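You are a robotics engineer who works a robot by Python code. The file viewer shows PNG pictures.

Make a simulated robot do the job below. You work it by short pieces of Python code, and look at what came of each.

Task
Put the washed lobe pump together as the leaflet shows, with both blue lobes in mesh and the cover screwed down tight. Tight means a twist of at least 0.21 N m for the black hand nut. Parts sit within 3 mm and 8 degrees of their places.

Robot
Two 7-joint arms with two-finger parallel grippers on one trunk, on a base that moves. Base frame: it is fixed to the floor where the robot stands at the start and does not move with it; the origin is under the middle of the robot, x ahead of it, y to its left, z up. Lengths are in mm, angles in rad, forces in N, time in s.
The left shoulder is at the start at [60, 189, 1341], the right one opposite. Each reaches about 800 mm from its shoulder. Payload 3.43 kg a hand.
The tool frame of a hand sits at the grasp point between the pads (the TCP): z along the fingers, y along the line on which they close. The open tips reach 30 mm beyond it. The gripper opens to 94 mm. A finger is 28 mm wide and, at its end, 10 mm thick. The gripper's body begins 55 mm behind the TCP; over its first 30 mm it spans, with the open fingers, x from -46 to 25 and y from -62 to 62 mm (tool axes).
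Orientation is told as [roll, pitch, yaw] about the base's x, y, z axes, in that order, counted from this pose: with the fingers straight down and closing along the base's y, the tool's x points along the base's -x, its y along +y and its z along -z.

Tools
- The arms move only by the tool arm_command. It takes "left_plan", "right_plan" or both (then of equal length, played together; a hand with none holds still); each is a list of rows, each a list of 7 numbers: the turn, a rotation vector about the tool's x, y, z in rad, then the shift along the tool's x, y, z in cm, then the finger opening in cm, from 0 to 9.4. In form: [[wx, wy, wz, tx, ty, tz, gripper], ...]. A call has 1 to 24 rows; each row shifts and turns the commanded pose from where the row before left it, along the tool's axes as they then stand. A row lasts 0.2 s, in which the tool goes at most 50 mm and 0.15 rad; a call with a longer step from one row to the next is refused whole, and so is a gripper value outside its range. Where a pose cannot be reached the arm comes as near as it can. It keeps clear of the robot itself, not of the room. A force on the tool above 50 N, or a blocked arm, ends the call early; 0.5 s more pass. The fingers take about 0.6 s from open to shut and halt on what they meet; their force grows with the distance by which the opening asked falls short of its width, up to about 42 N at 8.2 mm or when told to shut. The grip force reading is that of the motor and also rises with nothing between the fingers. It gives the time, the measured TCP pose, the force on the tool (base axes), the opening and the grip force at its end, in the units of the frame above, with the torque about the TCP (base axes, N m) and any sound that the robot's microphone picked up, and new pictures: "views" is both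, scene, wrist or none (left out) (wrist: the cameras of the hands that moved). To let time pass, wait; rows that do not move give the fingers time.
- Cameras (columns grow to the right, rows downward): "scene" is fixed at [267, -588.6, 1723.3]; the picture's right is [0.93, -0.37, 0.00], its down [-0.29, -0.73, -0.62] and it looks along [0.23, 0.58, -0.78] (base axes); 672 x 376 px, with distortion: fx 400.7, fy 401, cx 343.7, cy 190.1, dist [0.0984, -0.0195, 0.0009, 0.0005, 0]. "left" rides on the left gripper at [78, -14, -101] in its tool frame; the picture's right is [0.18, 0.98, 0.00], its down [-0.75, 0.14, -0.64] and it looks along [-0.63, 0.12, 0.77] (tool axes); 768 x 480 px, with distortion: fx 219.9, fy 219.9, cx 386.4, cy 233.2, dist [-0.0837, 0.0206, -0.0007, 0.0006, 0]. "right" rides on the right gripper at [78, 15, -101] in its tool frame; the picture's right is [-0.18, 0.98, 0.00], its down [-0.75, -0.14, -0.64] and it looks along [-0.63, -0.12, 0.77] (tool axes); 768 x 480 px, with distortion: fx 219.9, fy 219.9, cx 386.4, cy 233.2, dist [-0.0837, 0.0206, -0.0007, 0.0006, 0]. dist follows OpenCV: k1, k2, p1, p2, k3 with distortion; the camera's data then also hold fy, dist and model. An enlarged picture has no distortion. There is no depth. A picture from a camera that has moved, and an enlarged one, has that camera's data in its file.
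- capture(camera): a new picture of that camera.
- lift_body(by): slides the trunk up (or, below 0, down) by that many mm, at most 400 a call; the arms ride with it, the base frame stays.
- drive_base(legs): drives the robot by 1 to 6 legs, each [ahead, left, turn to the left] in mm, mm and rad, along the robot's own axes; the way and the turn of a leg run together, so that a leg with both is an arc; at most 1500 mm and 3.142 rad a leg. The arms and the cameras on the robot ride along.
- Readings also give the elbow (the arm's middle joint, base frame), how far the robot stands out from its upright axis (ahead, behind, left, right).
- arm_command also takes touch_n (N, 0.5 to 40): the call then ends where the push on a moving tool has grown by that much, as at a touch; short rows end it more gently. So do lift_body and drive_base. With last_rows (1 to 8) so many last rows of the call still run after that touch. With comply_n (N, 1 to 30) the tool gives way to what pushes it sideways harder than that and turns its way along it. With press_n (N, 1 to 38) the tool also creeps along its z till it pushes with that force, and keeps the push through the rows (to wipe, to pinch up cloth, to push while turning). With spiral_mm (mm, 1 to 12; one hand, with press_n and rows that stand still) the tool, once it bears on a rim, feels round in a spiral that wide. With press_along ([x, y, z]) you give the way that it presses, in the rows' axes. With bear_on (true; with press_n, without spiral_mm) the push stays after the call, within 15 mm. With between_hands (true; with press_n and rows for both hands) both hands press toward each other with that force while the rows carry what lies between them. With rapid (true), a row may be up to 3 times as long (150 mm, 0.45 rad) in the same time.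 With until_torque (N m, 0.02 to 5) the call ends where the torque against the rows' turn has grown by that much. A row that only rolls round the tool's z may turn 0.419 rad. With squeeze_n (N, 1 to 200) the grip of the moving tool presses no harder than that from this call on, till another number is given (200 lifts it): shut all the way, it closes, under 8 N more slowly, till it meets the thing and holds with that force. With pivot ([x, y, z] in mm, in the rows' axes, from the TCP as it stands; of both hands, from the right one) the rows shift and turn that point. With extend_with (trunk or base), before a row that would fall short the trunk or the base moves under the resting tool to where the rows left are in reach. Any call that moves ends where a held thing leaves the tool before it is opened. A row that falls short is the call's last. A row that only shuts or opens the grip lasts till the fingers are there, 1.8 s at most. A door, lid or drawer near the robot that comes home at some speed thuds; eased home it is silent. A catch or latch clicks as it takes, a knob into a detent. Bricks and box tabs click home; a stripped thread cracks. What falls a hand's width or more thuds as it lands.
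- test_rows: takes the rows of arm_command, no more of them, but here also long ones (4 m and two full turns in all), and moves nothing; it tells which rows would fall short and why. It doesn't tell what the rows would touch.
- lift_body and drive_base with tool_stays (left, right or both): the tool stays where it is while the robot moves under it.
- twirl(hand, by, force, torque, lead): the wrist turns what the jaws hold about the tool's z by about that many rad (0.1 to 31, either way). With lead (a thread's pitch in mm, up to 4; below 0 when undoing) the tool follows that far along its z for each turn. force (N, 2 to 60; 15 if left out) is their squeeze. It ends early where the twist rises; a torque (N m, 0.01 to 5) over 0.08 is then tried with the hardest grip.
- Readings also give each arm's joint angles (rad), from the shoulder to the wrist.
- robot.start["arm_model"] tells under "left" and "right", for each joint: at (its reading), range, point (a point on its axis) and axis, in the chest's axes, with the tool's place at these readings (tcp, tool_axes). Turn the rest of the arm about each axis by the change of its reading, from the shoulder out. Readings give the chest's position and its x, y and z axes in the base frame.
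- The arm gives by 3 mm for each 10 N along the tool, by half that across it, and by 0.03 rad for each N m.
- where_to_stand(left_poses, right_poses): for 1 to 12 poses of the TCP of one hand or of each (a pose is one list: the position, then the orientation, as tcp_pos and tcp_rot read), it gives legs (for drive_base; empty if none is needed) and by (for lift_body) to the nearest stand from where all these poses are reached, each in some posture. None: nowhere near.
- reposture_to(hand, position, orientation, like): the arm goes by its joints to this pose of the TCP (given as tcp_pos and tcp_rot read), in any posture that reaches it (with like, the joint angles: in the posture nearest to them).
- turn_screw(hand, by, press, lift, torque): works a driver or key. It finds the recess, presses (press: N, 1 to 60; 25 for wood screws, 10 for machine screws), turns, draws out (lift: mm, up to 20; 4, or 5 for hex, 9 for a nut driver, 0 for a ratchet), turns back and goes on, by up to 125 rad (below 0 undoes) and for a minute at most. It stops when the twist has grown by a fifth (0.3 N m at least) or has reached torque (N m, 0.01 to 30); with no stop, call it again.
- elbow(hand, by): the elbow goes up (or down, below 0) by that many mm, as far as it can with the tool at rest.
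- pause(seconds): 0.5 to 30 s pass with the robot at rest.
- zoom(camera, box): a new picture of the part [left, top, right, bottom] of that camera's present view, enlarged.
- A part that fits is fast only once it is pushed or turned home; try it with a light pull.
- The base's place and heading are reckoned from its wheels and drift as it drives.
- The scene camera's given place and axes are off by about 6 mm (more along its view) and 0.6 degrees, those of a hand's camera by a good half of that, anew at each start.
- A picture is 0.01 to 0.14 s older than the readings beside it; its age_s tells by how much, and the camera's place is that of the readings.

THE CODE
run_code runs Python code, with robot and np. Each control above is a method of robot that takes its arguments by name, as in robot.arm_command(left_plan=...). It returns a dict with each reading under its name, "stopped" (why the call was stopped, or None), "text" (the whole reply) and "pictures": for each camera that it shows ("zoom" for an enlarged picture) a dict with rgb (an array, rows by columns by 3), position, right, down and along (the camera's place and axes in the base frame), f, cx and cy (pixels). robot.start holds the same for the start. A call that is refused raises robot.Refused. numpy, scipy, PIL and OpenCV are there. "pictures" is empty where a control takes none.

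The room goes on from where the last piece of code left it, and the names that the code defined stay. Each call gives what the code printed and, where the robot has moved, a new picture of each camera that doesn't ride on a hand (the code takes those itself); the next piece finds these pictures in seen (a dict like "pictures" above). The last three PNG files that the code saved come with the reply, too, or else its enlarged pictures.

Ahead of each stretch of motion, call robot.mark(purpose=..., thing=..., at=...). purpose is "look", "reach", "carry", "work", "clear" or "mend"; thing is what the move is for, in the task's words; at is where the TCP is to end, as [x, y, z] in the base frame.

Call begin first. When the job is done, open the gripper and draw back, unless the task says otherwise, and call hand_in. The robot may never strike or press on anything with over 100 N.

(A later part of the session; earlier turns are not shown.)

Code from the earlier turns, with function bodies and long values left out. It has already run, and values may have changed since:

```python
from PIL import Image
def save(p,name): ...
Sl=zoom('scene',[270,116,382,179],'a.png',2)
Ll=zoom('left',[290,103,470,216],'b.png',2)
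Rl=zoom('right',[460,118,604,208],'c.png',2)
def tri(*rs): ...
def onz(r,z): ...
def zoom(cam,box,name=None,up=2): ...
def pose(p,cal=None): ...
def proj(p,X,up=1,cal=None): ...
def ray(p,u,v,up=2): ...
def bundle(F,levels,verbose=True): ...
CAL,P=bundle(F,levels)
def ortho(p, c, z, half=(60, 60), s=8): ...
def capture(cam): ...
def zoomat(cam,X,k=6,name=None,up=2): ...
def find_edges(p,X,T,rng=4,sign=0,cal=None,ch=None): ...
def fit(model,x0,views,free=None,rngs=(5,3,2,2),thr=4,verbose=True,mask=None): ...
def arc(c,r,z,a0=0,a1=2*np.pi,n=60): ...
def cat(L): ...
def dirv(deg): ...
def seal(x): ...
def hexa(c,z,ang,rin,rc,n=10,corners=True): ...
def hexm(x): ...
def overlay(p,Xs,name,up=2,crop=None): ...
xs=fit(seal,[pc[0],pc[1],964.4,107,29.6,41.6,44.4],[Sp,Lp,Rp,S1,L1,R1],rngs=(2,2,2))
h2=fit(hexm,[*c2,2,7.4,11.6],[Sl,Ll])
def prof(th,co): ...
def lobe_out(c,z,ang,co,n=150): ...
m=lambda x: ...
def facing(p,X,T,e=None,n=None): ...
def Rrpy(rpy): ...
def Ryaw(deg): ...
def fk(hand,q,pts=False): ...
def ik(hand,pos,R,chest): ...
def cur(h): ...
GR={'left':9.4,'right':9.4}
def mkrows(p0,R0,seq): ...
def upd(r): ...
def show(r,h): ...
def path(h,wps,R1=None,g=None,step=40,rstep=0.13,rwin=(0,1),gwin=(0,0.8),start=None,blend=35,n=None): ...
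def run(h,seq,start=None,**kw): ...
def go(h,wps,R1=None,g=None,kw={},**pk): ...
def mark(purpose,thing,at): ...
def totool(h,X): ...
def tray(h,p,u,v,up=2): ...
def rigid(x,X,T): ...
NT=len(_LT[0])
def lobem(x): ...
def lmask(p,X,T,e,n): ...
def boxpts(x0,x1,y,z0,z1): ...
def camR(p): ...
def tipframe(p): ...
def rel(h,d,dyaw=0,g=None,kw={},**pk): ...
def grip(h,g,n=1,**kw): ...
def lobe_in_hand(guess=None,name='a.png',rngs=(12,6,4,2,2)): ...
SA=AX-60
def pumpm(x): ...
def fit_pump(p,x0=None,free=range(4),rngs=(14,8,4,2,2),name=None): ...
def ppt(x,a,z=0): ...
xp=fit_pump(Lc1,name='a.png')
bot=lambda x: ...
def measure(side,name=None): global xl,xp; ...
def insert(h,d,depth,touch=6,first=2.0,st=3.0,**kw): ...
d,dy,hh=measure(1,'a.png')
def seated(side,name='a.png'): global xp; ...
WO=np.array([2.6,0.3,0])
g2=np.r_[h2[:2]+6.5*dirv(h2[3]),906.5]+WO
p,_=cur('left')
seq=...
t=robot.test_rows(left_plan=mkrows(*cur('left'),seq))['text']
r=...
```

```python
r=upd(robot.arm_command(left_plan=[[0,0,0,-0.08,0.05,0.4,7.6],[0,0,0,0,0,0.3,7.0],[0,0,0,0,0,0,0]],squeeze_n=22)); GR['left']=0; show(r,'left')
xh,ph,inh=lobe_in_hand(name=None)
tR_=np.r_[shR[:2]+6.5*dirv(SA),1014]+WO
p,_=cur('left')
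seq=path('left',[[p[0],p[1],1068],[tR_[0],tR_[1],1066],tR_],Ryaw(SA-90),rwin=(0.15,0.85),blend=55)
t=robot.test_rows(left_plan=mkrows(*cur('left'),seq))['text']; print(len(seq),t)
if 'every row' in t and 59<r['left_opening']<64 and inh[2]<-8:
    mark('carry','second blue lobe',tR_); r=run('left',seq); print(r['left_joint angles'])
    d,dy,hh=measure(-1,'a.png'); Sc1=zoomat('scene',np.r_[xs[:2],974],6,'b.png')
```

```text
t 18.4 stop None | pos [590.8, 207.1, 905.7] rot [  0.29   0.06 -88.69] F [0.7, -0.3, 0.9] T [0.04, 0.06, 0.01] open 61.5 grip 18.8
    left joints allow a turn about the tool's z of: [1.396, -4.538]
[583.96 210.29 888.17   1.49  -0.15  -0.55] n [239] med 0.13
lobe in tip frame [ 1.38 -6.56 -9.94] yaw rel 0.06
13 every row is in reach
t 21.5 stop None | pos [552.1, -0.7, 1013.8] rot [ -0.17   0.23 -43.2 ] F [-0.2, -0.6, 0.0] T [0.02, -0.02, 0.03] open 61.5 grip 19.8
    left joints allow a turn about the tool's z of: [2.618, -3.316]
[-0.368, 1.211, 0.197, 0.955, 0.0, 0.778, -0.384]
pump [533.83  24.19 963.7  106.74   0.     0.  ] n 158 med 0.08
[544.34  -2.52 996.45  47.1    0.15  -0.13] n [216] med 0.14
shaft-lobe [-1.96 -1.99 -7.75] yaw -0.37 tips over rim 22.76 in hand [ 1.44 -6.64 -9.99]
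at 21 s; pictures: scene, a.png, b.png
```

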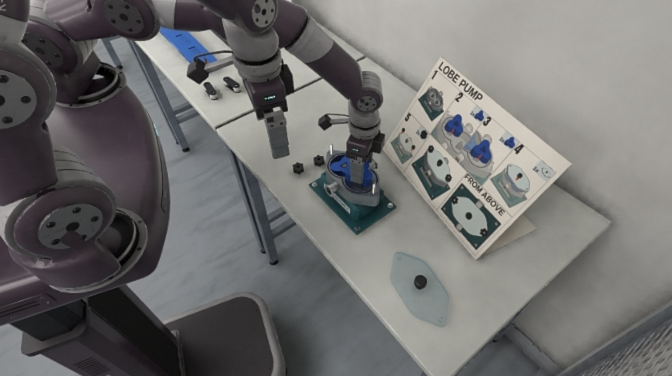

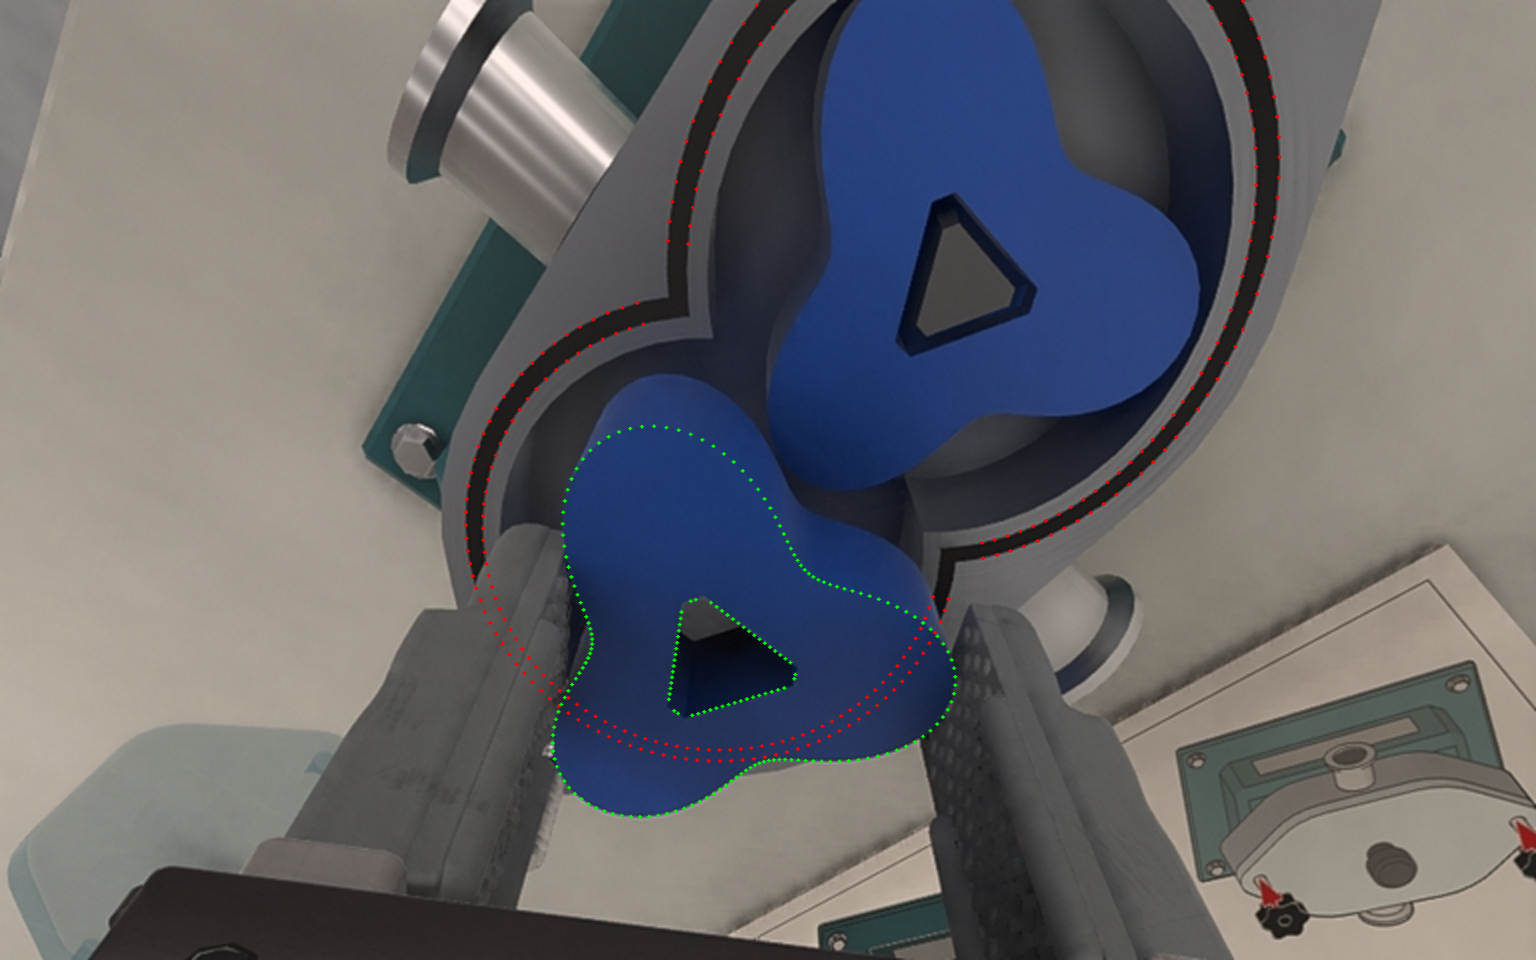

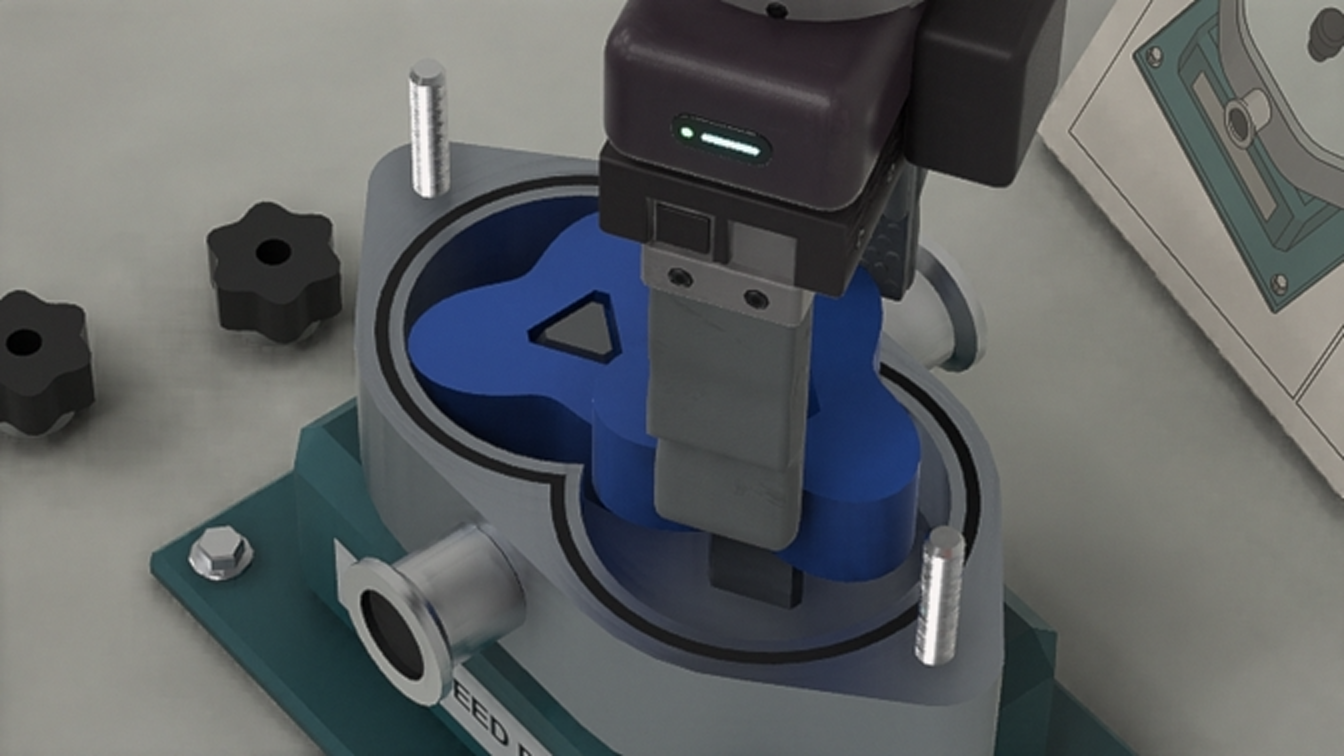

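```python
mark('carry','second blue lobe',cur('left')[0]+[d[0],d[1],-hh+1.5])
r=rel('left',[d[0],d[1],-5.0],dy)
d,dy,hh=measure(-1)
if np.hypot(*d[:2])<1.2:
    r=insert('left',d*0.9,hh-1.5,first=max(0.3,-d[2]-2))
    d,dy,hh=measure(-1,'a.png')
```

```text
t 22.2 stop None | pos [549.5, -3.4, 1007.7] rot [ -0.06   0.23 -43.54] F [0.0, 0.3, -2.5] T [0.03, 0.0, 0.02] open 61.5 grip 19.3
    left joints allow a turn about the tool's z of: [2.618, -3.316]
pump [532.66  24.18 962.41 106.8    0.     0.  ] n 155 med 0.09
[540.11  -5.79 989.72  46.7    0.19  -0.06] n [231] med 0.14
shaft-lobe [ 1.16  1.27 -2.31] yaw 0.09 tips over rim 17.27 in hand [  1.43  -6.64 -10.03]
at 22 s; pictures: scene, 123_zoom.png
```

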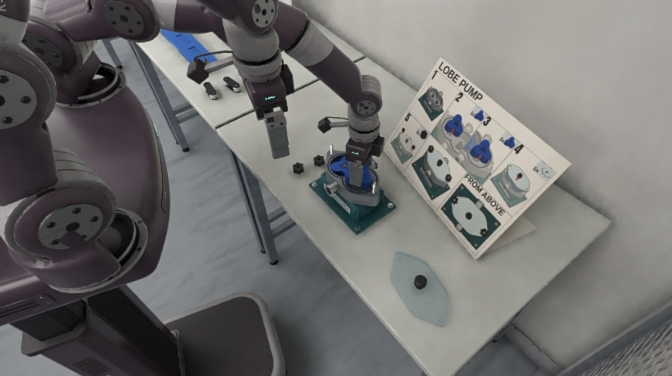

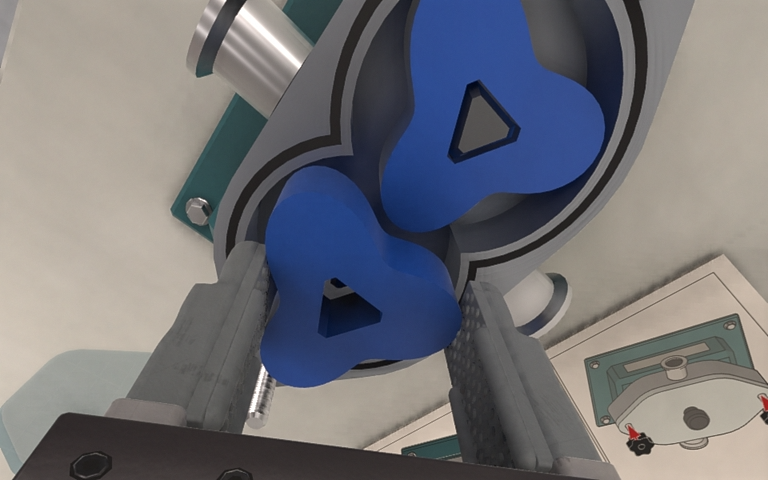

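```python
r=insert('left',d*0.75,hh-1.6,first=0.5,st=2.6)
d,dy,hh=measure(-1,'a.png')
```

```text
t 24.1 stop None | pos [549.6, -2.8, 992.6] rot [ -0.06   0.23 -43.54] F [0.6, -0.3, -1.3] T [0.01, -0.01, 0.01] open 61.5 grip 19.7
    left joints allow a turn about the tool's z of: [2.618, -3.316]
pump [533.32  25.2  962.88 106.8    0.     0.  ] n 184 med 0.1
[541.67  -3.75 974.2   46.72   0.08  -0.12] n [228] med 0.12
shaft-lobe [ 0.25  0.29 13.68] yaw 0.09 tips over rim 1.23 in hand [  1.44  -6.66 -10.06]
at 24 s; pictures: scene, a.png
```

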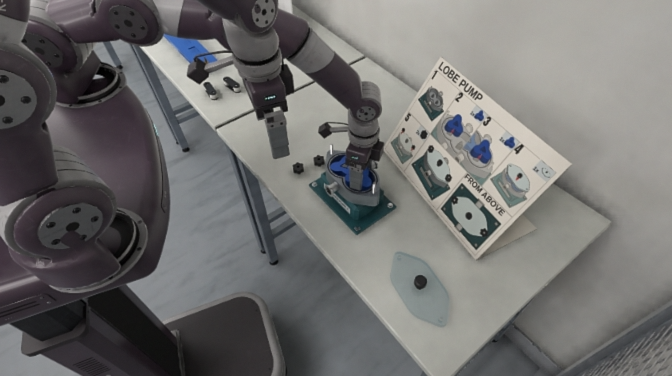

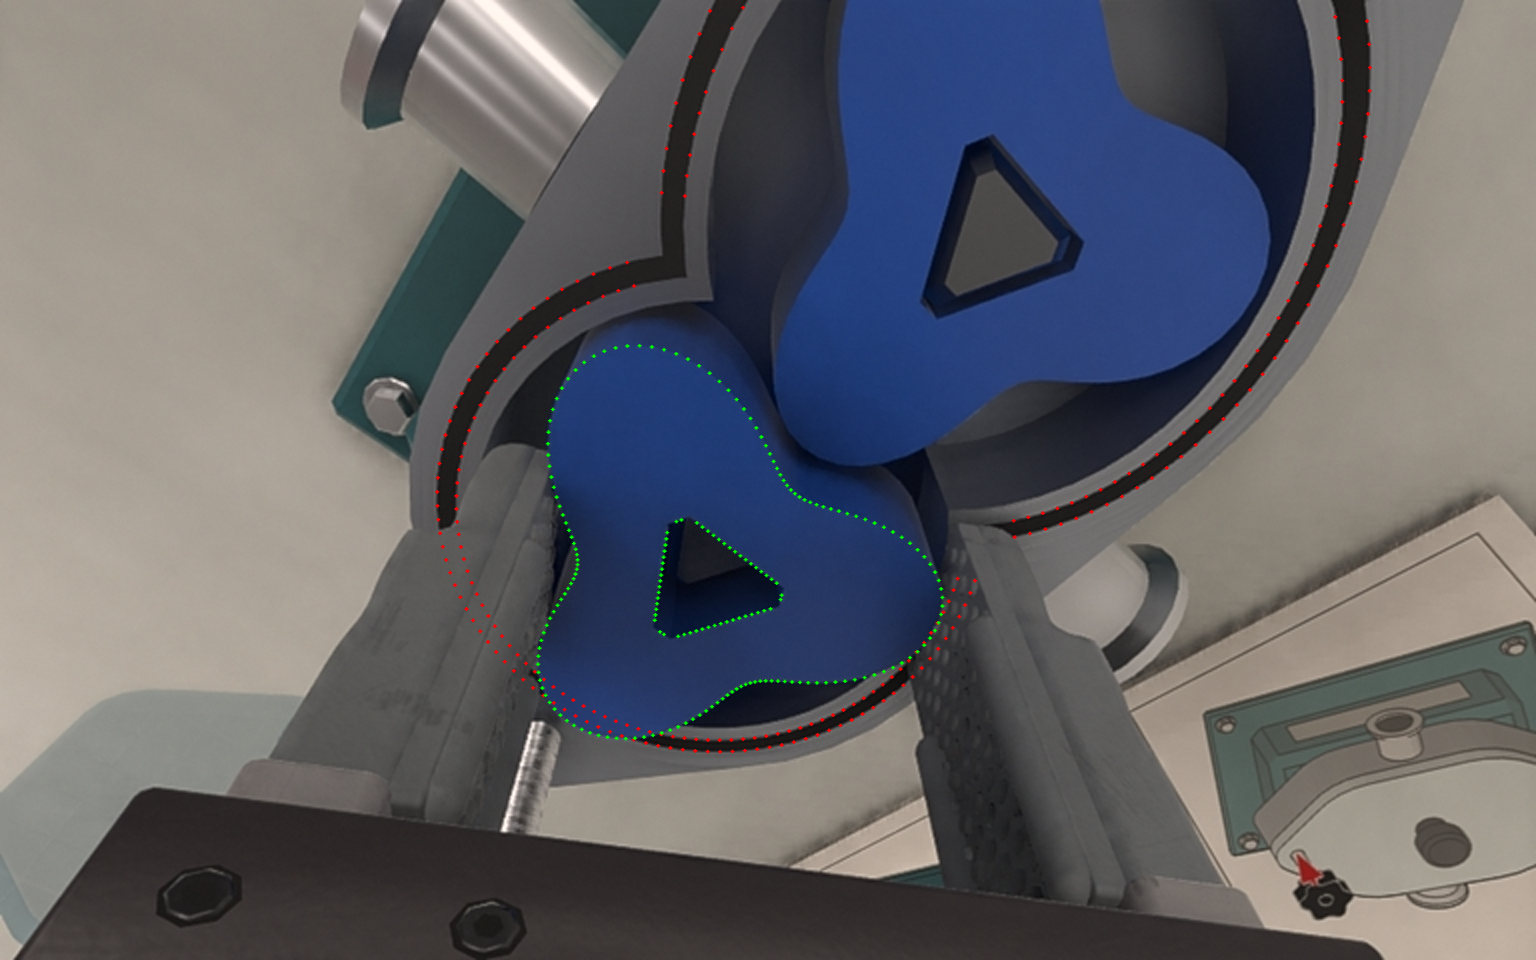

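```python
mark('clear','second blue lobe',cur('left')[0]+[0,0,4])
r=upd(robot.arm_command(left_plan=[[0,0,0,0,0,0,6.5],[0,0,0,0,0,-0.1,6.9],[0,0,0,0,0,-0.3,7.3]])); GR['left']=7.3; show(r,'left')
seated(-1)
Image.fromarray(np.vstack([np.hstack([ortho(p,c,c[2],(30,30),8) for p in (Sl,Ll,Rl)]) for c in (P['nut1'],P['nut2'])])).save('b.png')
Sn=zoomat('scene',(P['nut1']+P['nut2'])/2,12,'c.png')
```

```text
t 25.7 stop None | pos [550.0, -3.7, 995.0] rot [ -0.23   0.52 -43.66] F [0.3, 0.2, -0.6] T [0.01, 0.01, 0.03] open 73.6 grip 0.1
    left joints allow a turn about the tool's z of: [2.618, -3.316]
pump [533.06  24.08 963.71 106.79   0.     0.  ] n 222 med 0.09
[541.67  -4.66 963.51  46.68  -0.07  -0.01] n [204] med 0.09
lobe top - rim centre [-0.03 -0.13 -0.2 ] yaw -0.10879257286821797
at 26 s; pictures: scene, a.png, b.png, c.png
```

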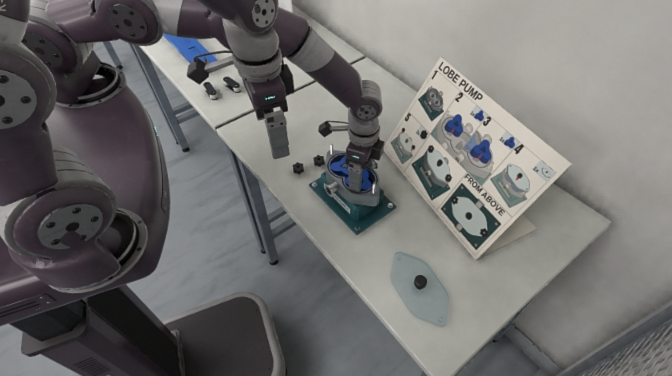

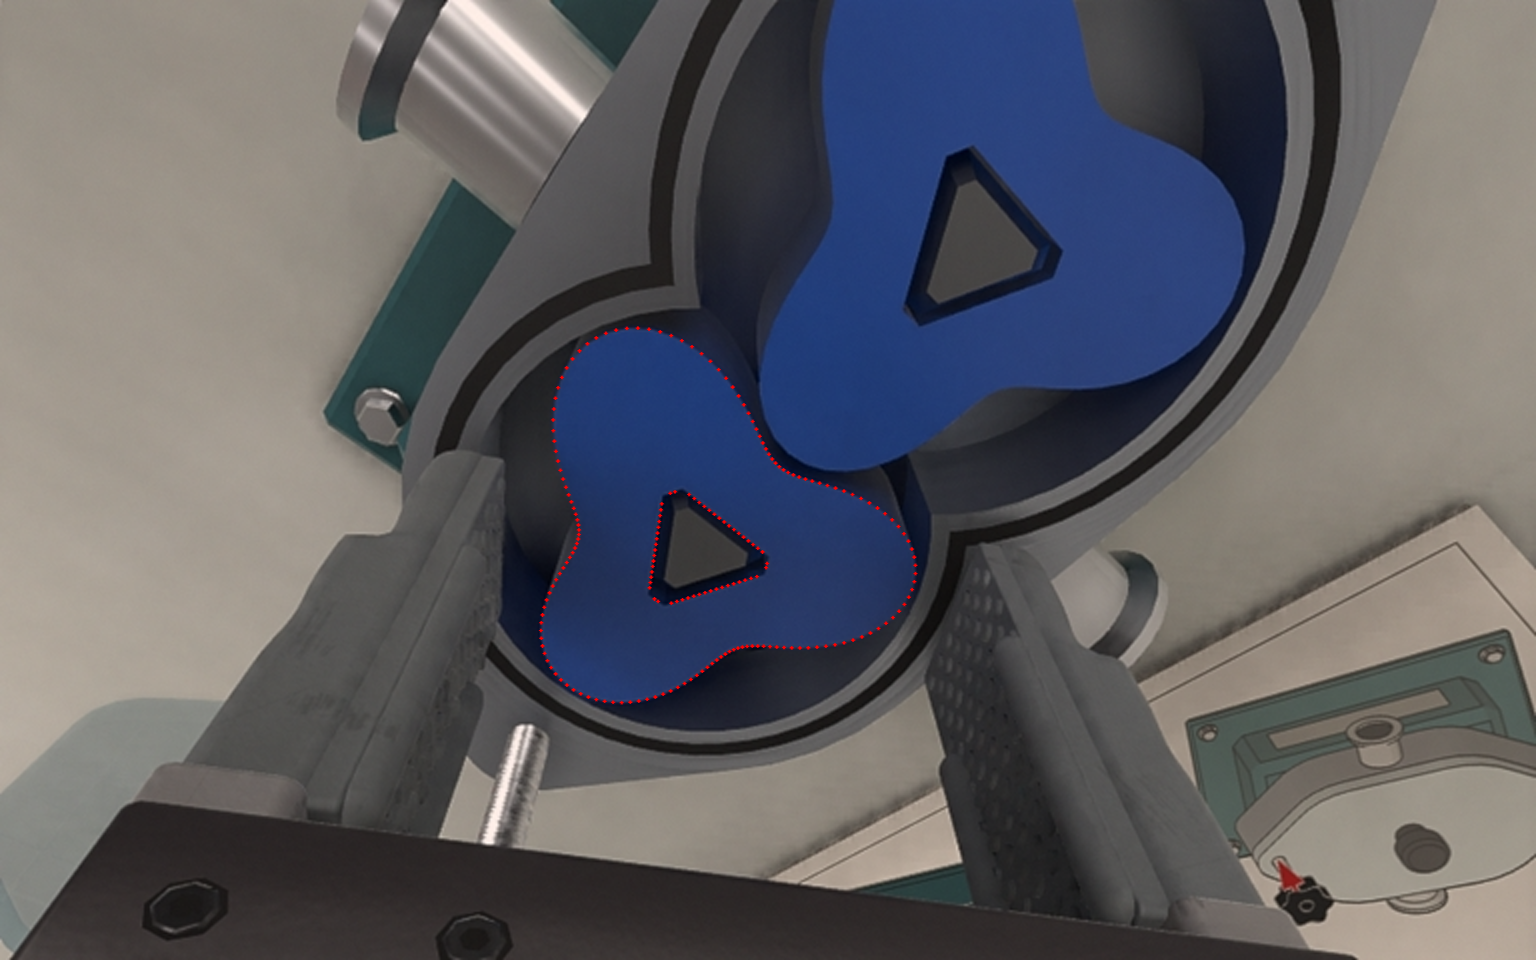

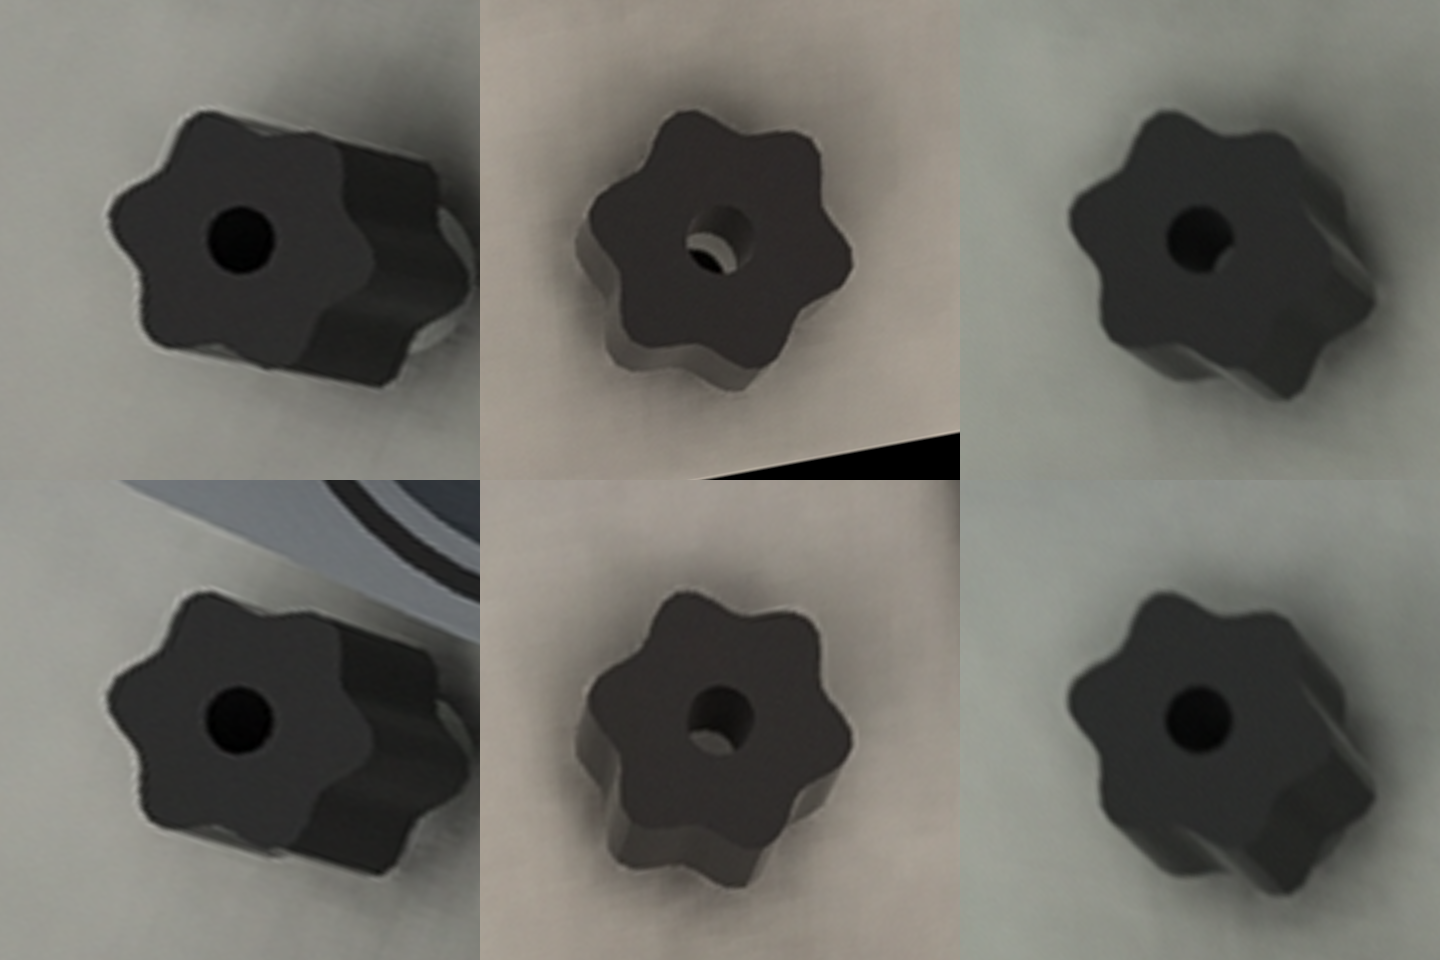

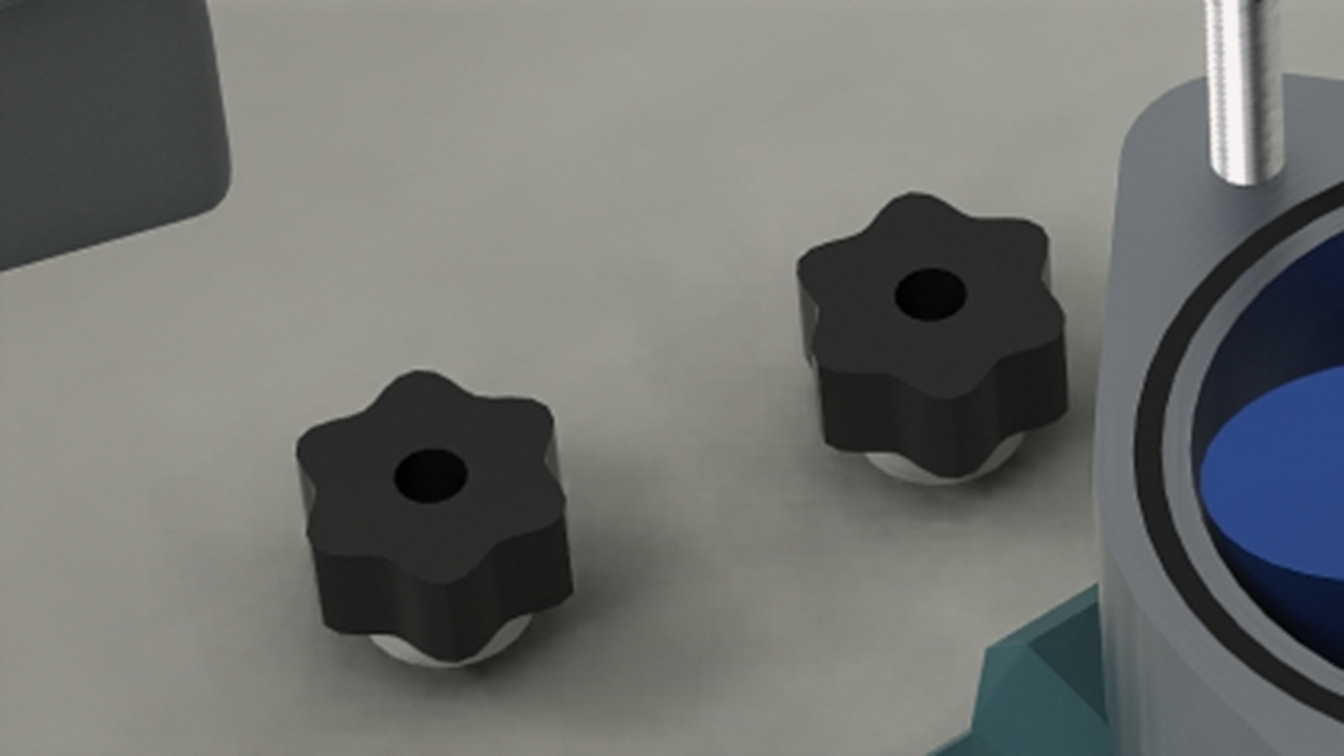

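```python
f=capture('left'); tp,tR=tipframe(f); tpw=tp+xs[:3]-xp[:3]   # fingertip middle in the fitted frame
Sg=zoomat('scene',tpw+[0,0,115],3.5,'a.png'); Rg=zoomat('right',tpw+[0,0,115],3,'b.png')
def wire(x0,x1,y0,y1,z):
    s=np.linspace(0,1,25)[:,None]; C=np.array([[x0,y0,z],[x0,y1,z],[x1,y1,z],[x1,y0,z],[x0,y0,z]])
    return np.vstack([C[i]*(1-s)+C[i+1]*s for i in range(4)])
overlay(Sg,[wire(-46,25,-50,50,-115)@tR.T+tpw,wire(-20,20,-50,50,-85)@tR.T+tpw],'a.png')
pr,Rr=cur('right'); Sg2=zoomat('scene',pr+[0,0,85],2.6)
overlay(Sg2,[wire(-46,25,-50,50,-85)@Rr.T+pr,wire(-20,20,-50,50,-55)@Rr.T+pr],'c.png');
```

```text
at 26 s; pictures: b.png, a.png, c.png
```

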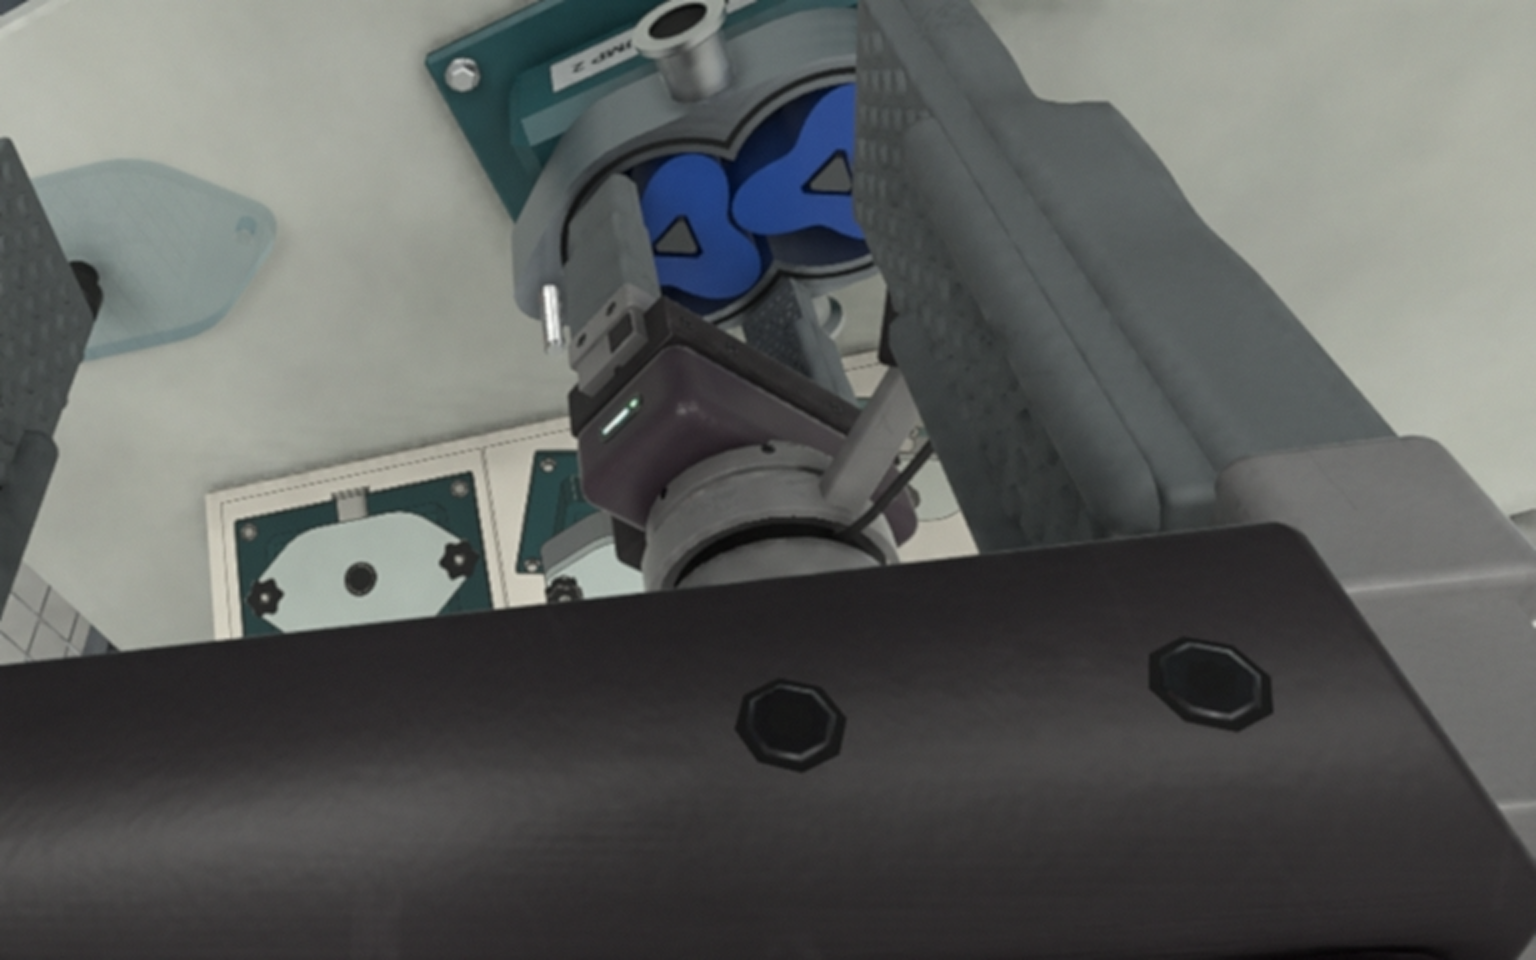

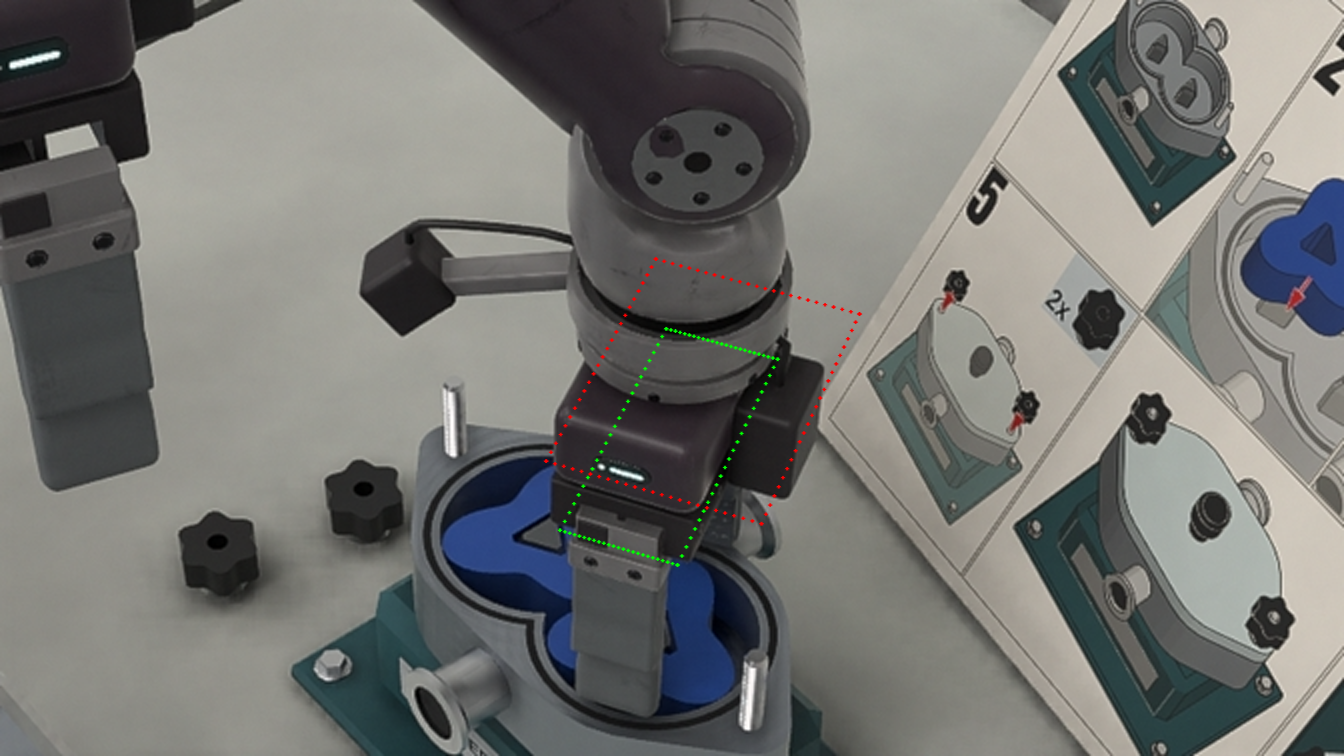

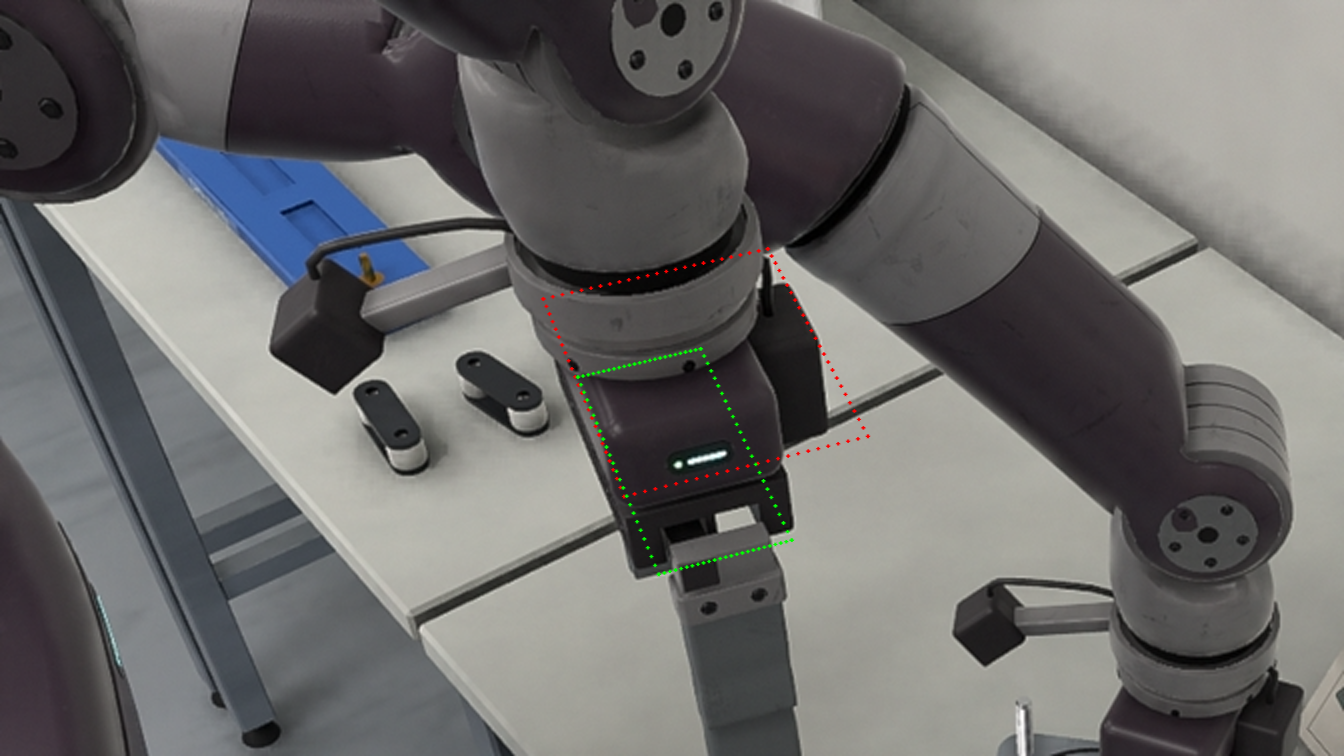

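```python
cvc=(P['cvh1']+P['cvh2'])/2; cva=np.degrees(np.arctan2(*(P['cvh1']-P['cvh2'])[1::-1])); print(cvc,cva)
p,_=cur('left')
mkL=lambda n=None: path('left',[[p[0],p[1],1075],[440,255,1075]],Ryaw(19.5),5.0,rwin=(0.15,1),gwin=(0.2,0.9),blend=40,n=n)
mkR=lambda n=None: path('right',[[cvc[0]+2.5,cvc[1],1040],[cvc[0]+2.5,cvc[1],950]],Ryaw(cva-90),5.6,blend=60,n=n)
n=max(len(mkL()),len(mkR())); rl=mkrows(*cur('left'),mkL(n)); rr=mkrows(*cur('right'),mkR(n))
t=robot.test_rows(left_plan=rl,right_plan=rr)['text']; print(n,t)
if 'every row' in t:
    mark('reach','cover',[cvc[0]+2.5,cvc[1],912])
    r=upd(robot.arm_command(left_plan=rl,right_plan=rr)); GR.update(left=5.0,right=5.6); show(r,'left'); show(r,'right'); print(r['right_joint angles'])
    Rk=zoomat('right',cvc,2,'a.png'); Rk2=zoomat('right',cvc+[0,0,35],4,'b.png'); Sk=zoomat('scene',cvc+[0,0,30],6,'c.png')
```

```text
[ 573.99 -277.23  875.21] 94.88852187166509
15 every row is in reach
t 29.9 stop None | pos [437.2, 255.7, 1075.6] rot [-0.4  -0.23 19.48] F [-0.1, 0.3, -0.2] T [-0.01, 0.02, -0.02] open 50.4 grip 0.1
    left joints allow a turn about the tool's z of: [3.142, -2.793] | right joints allow a turn about the tool's z of: [3.142, -2.618]
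t 29.9 stop None | pos [576.4, -277.9, 950.5] rot [0.06 0.   4.93] F [-0.4, -0.9, 0.9] T [-0.03, -0.01, 0.04] open 56.0 grip 0.0
    left joints allow a turn about the tool's z of: [3.142, -2.793] | right joints allow a turn about the tool's z of: [3.142, -2.618]
[0.173, 1.429, 0.086, 0.911, 0.003, 0.712, -0.26]
at 30 s; pictures: scene, a.png, b.png, c.png
```

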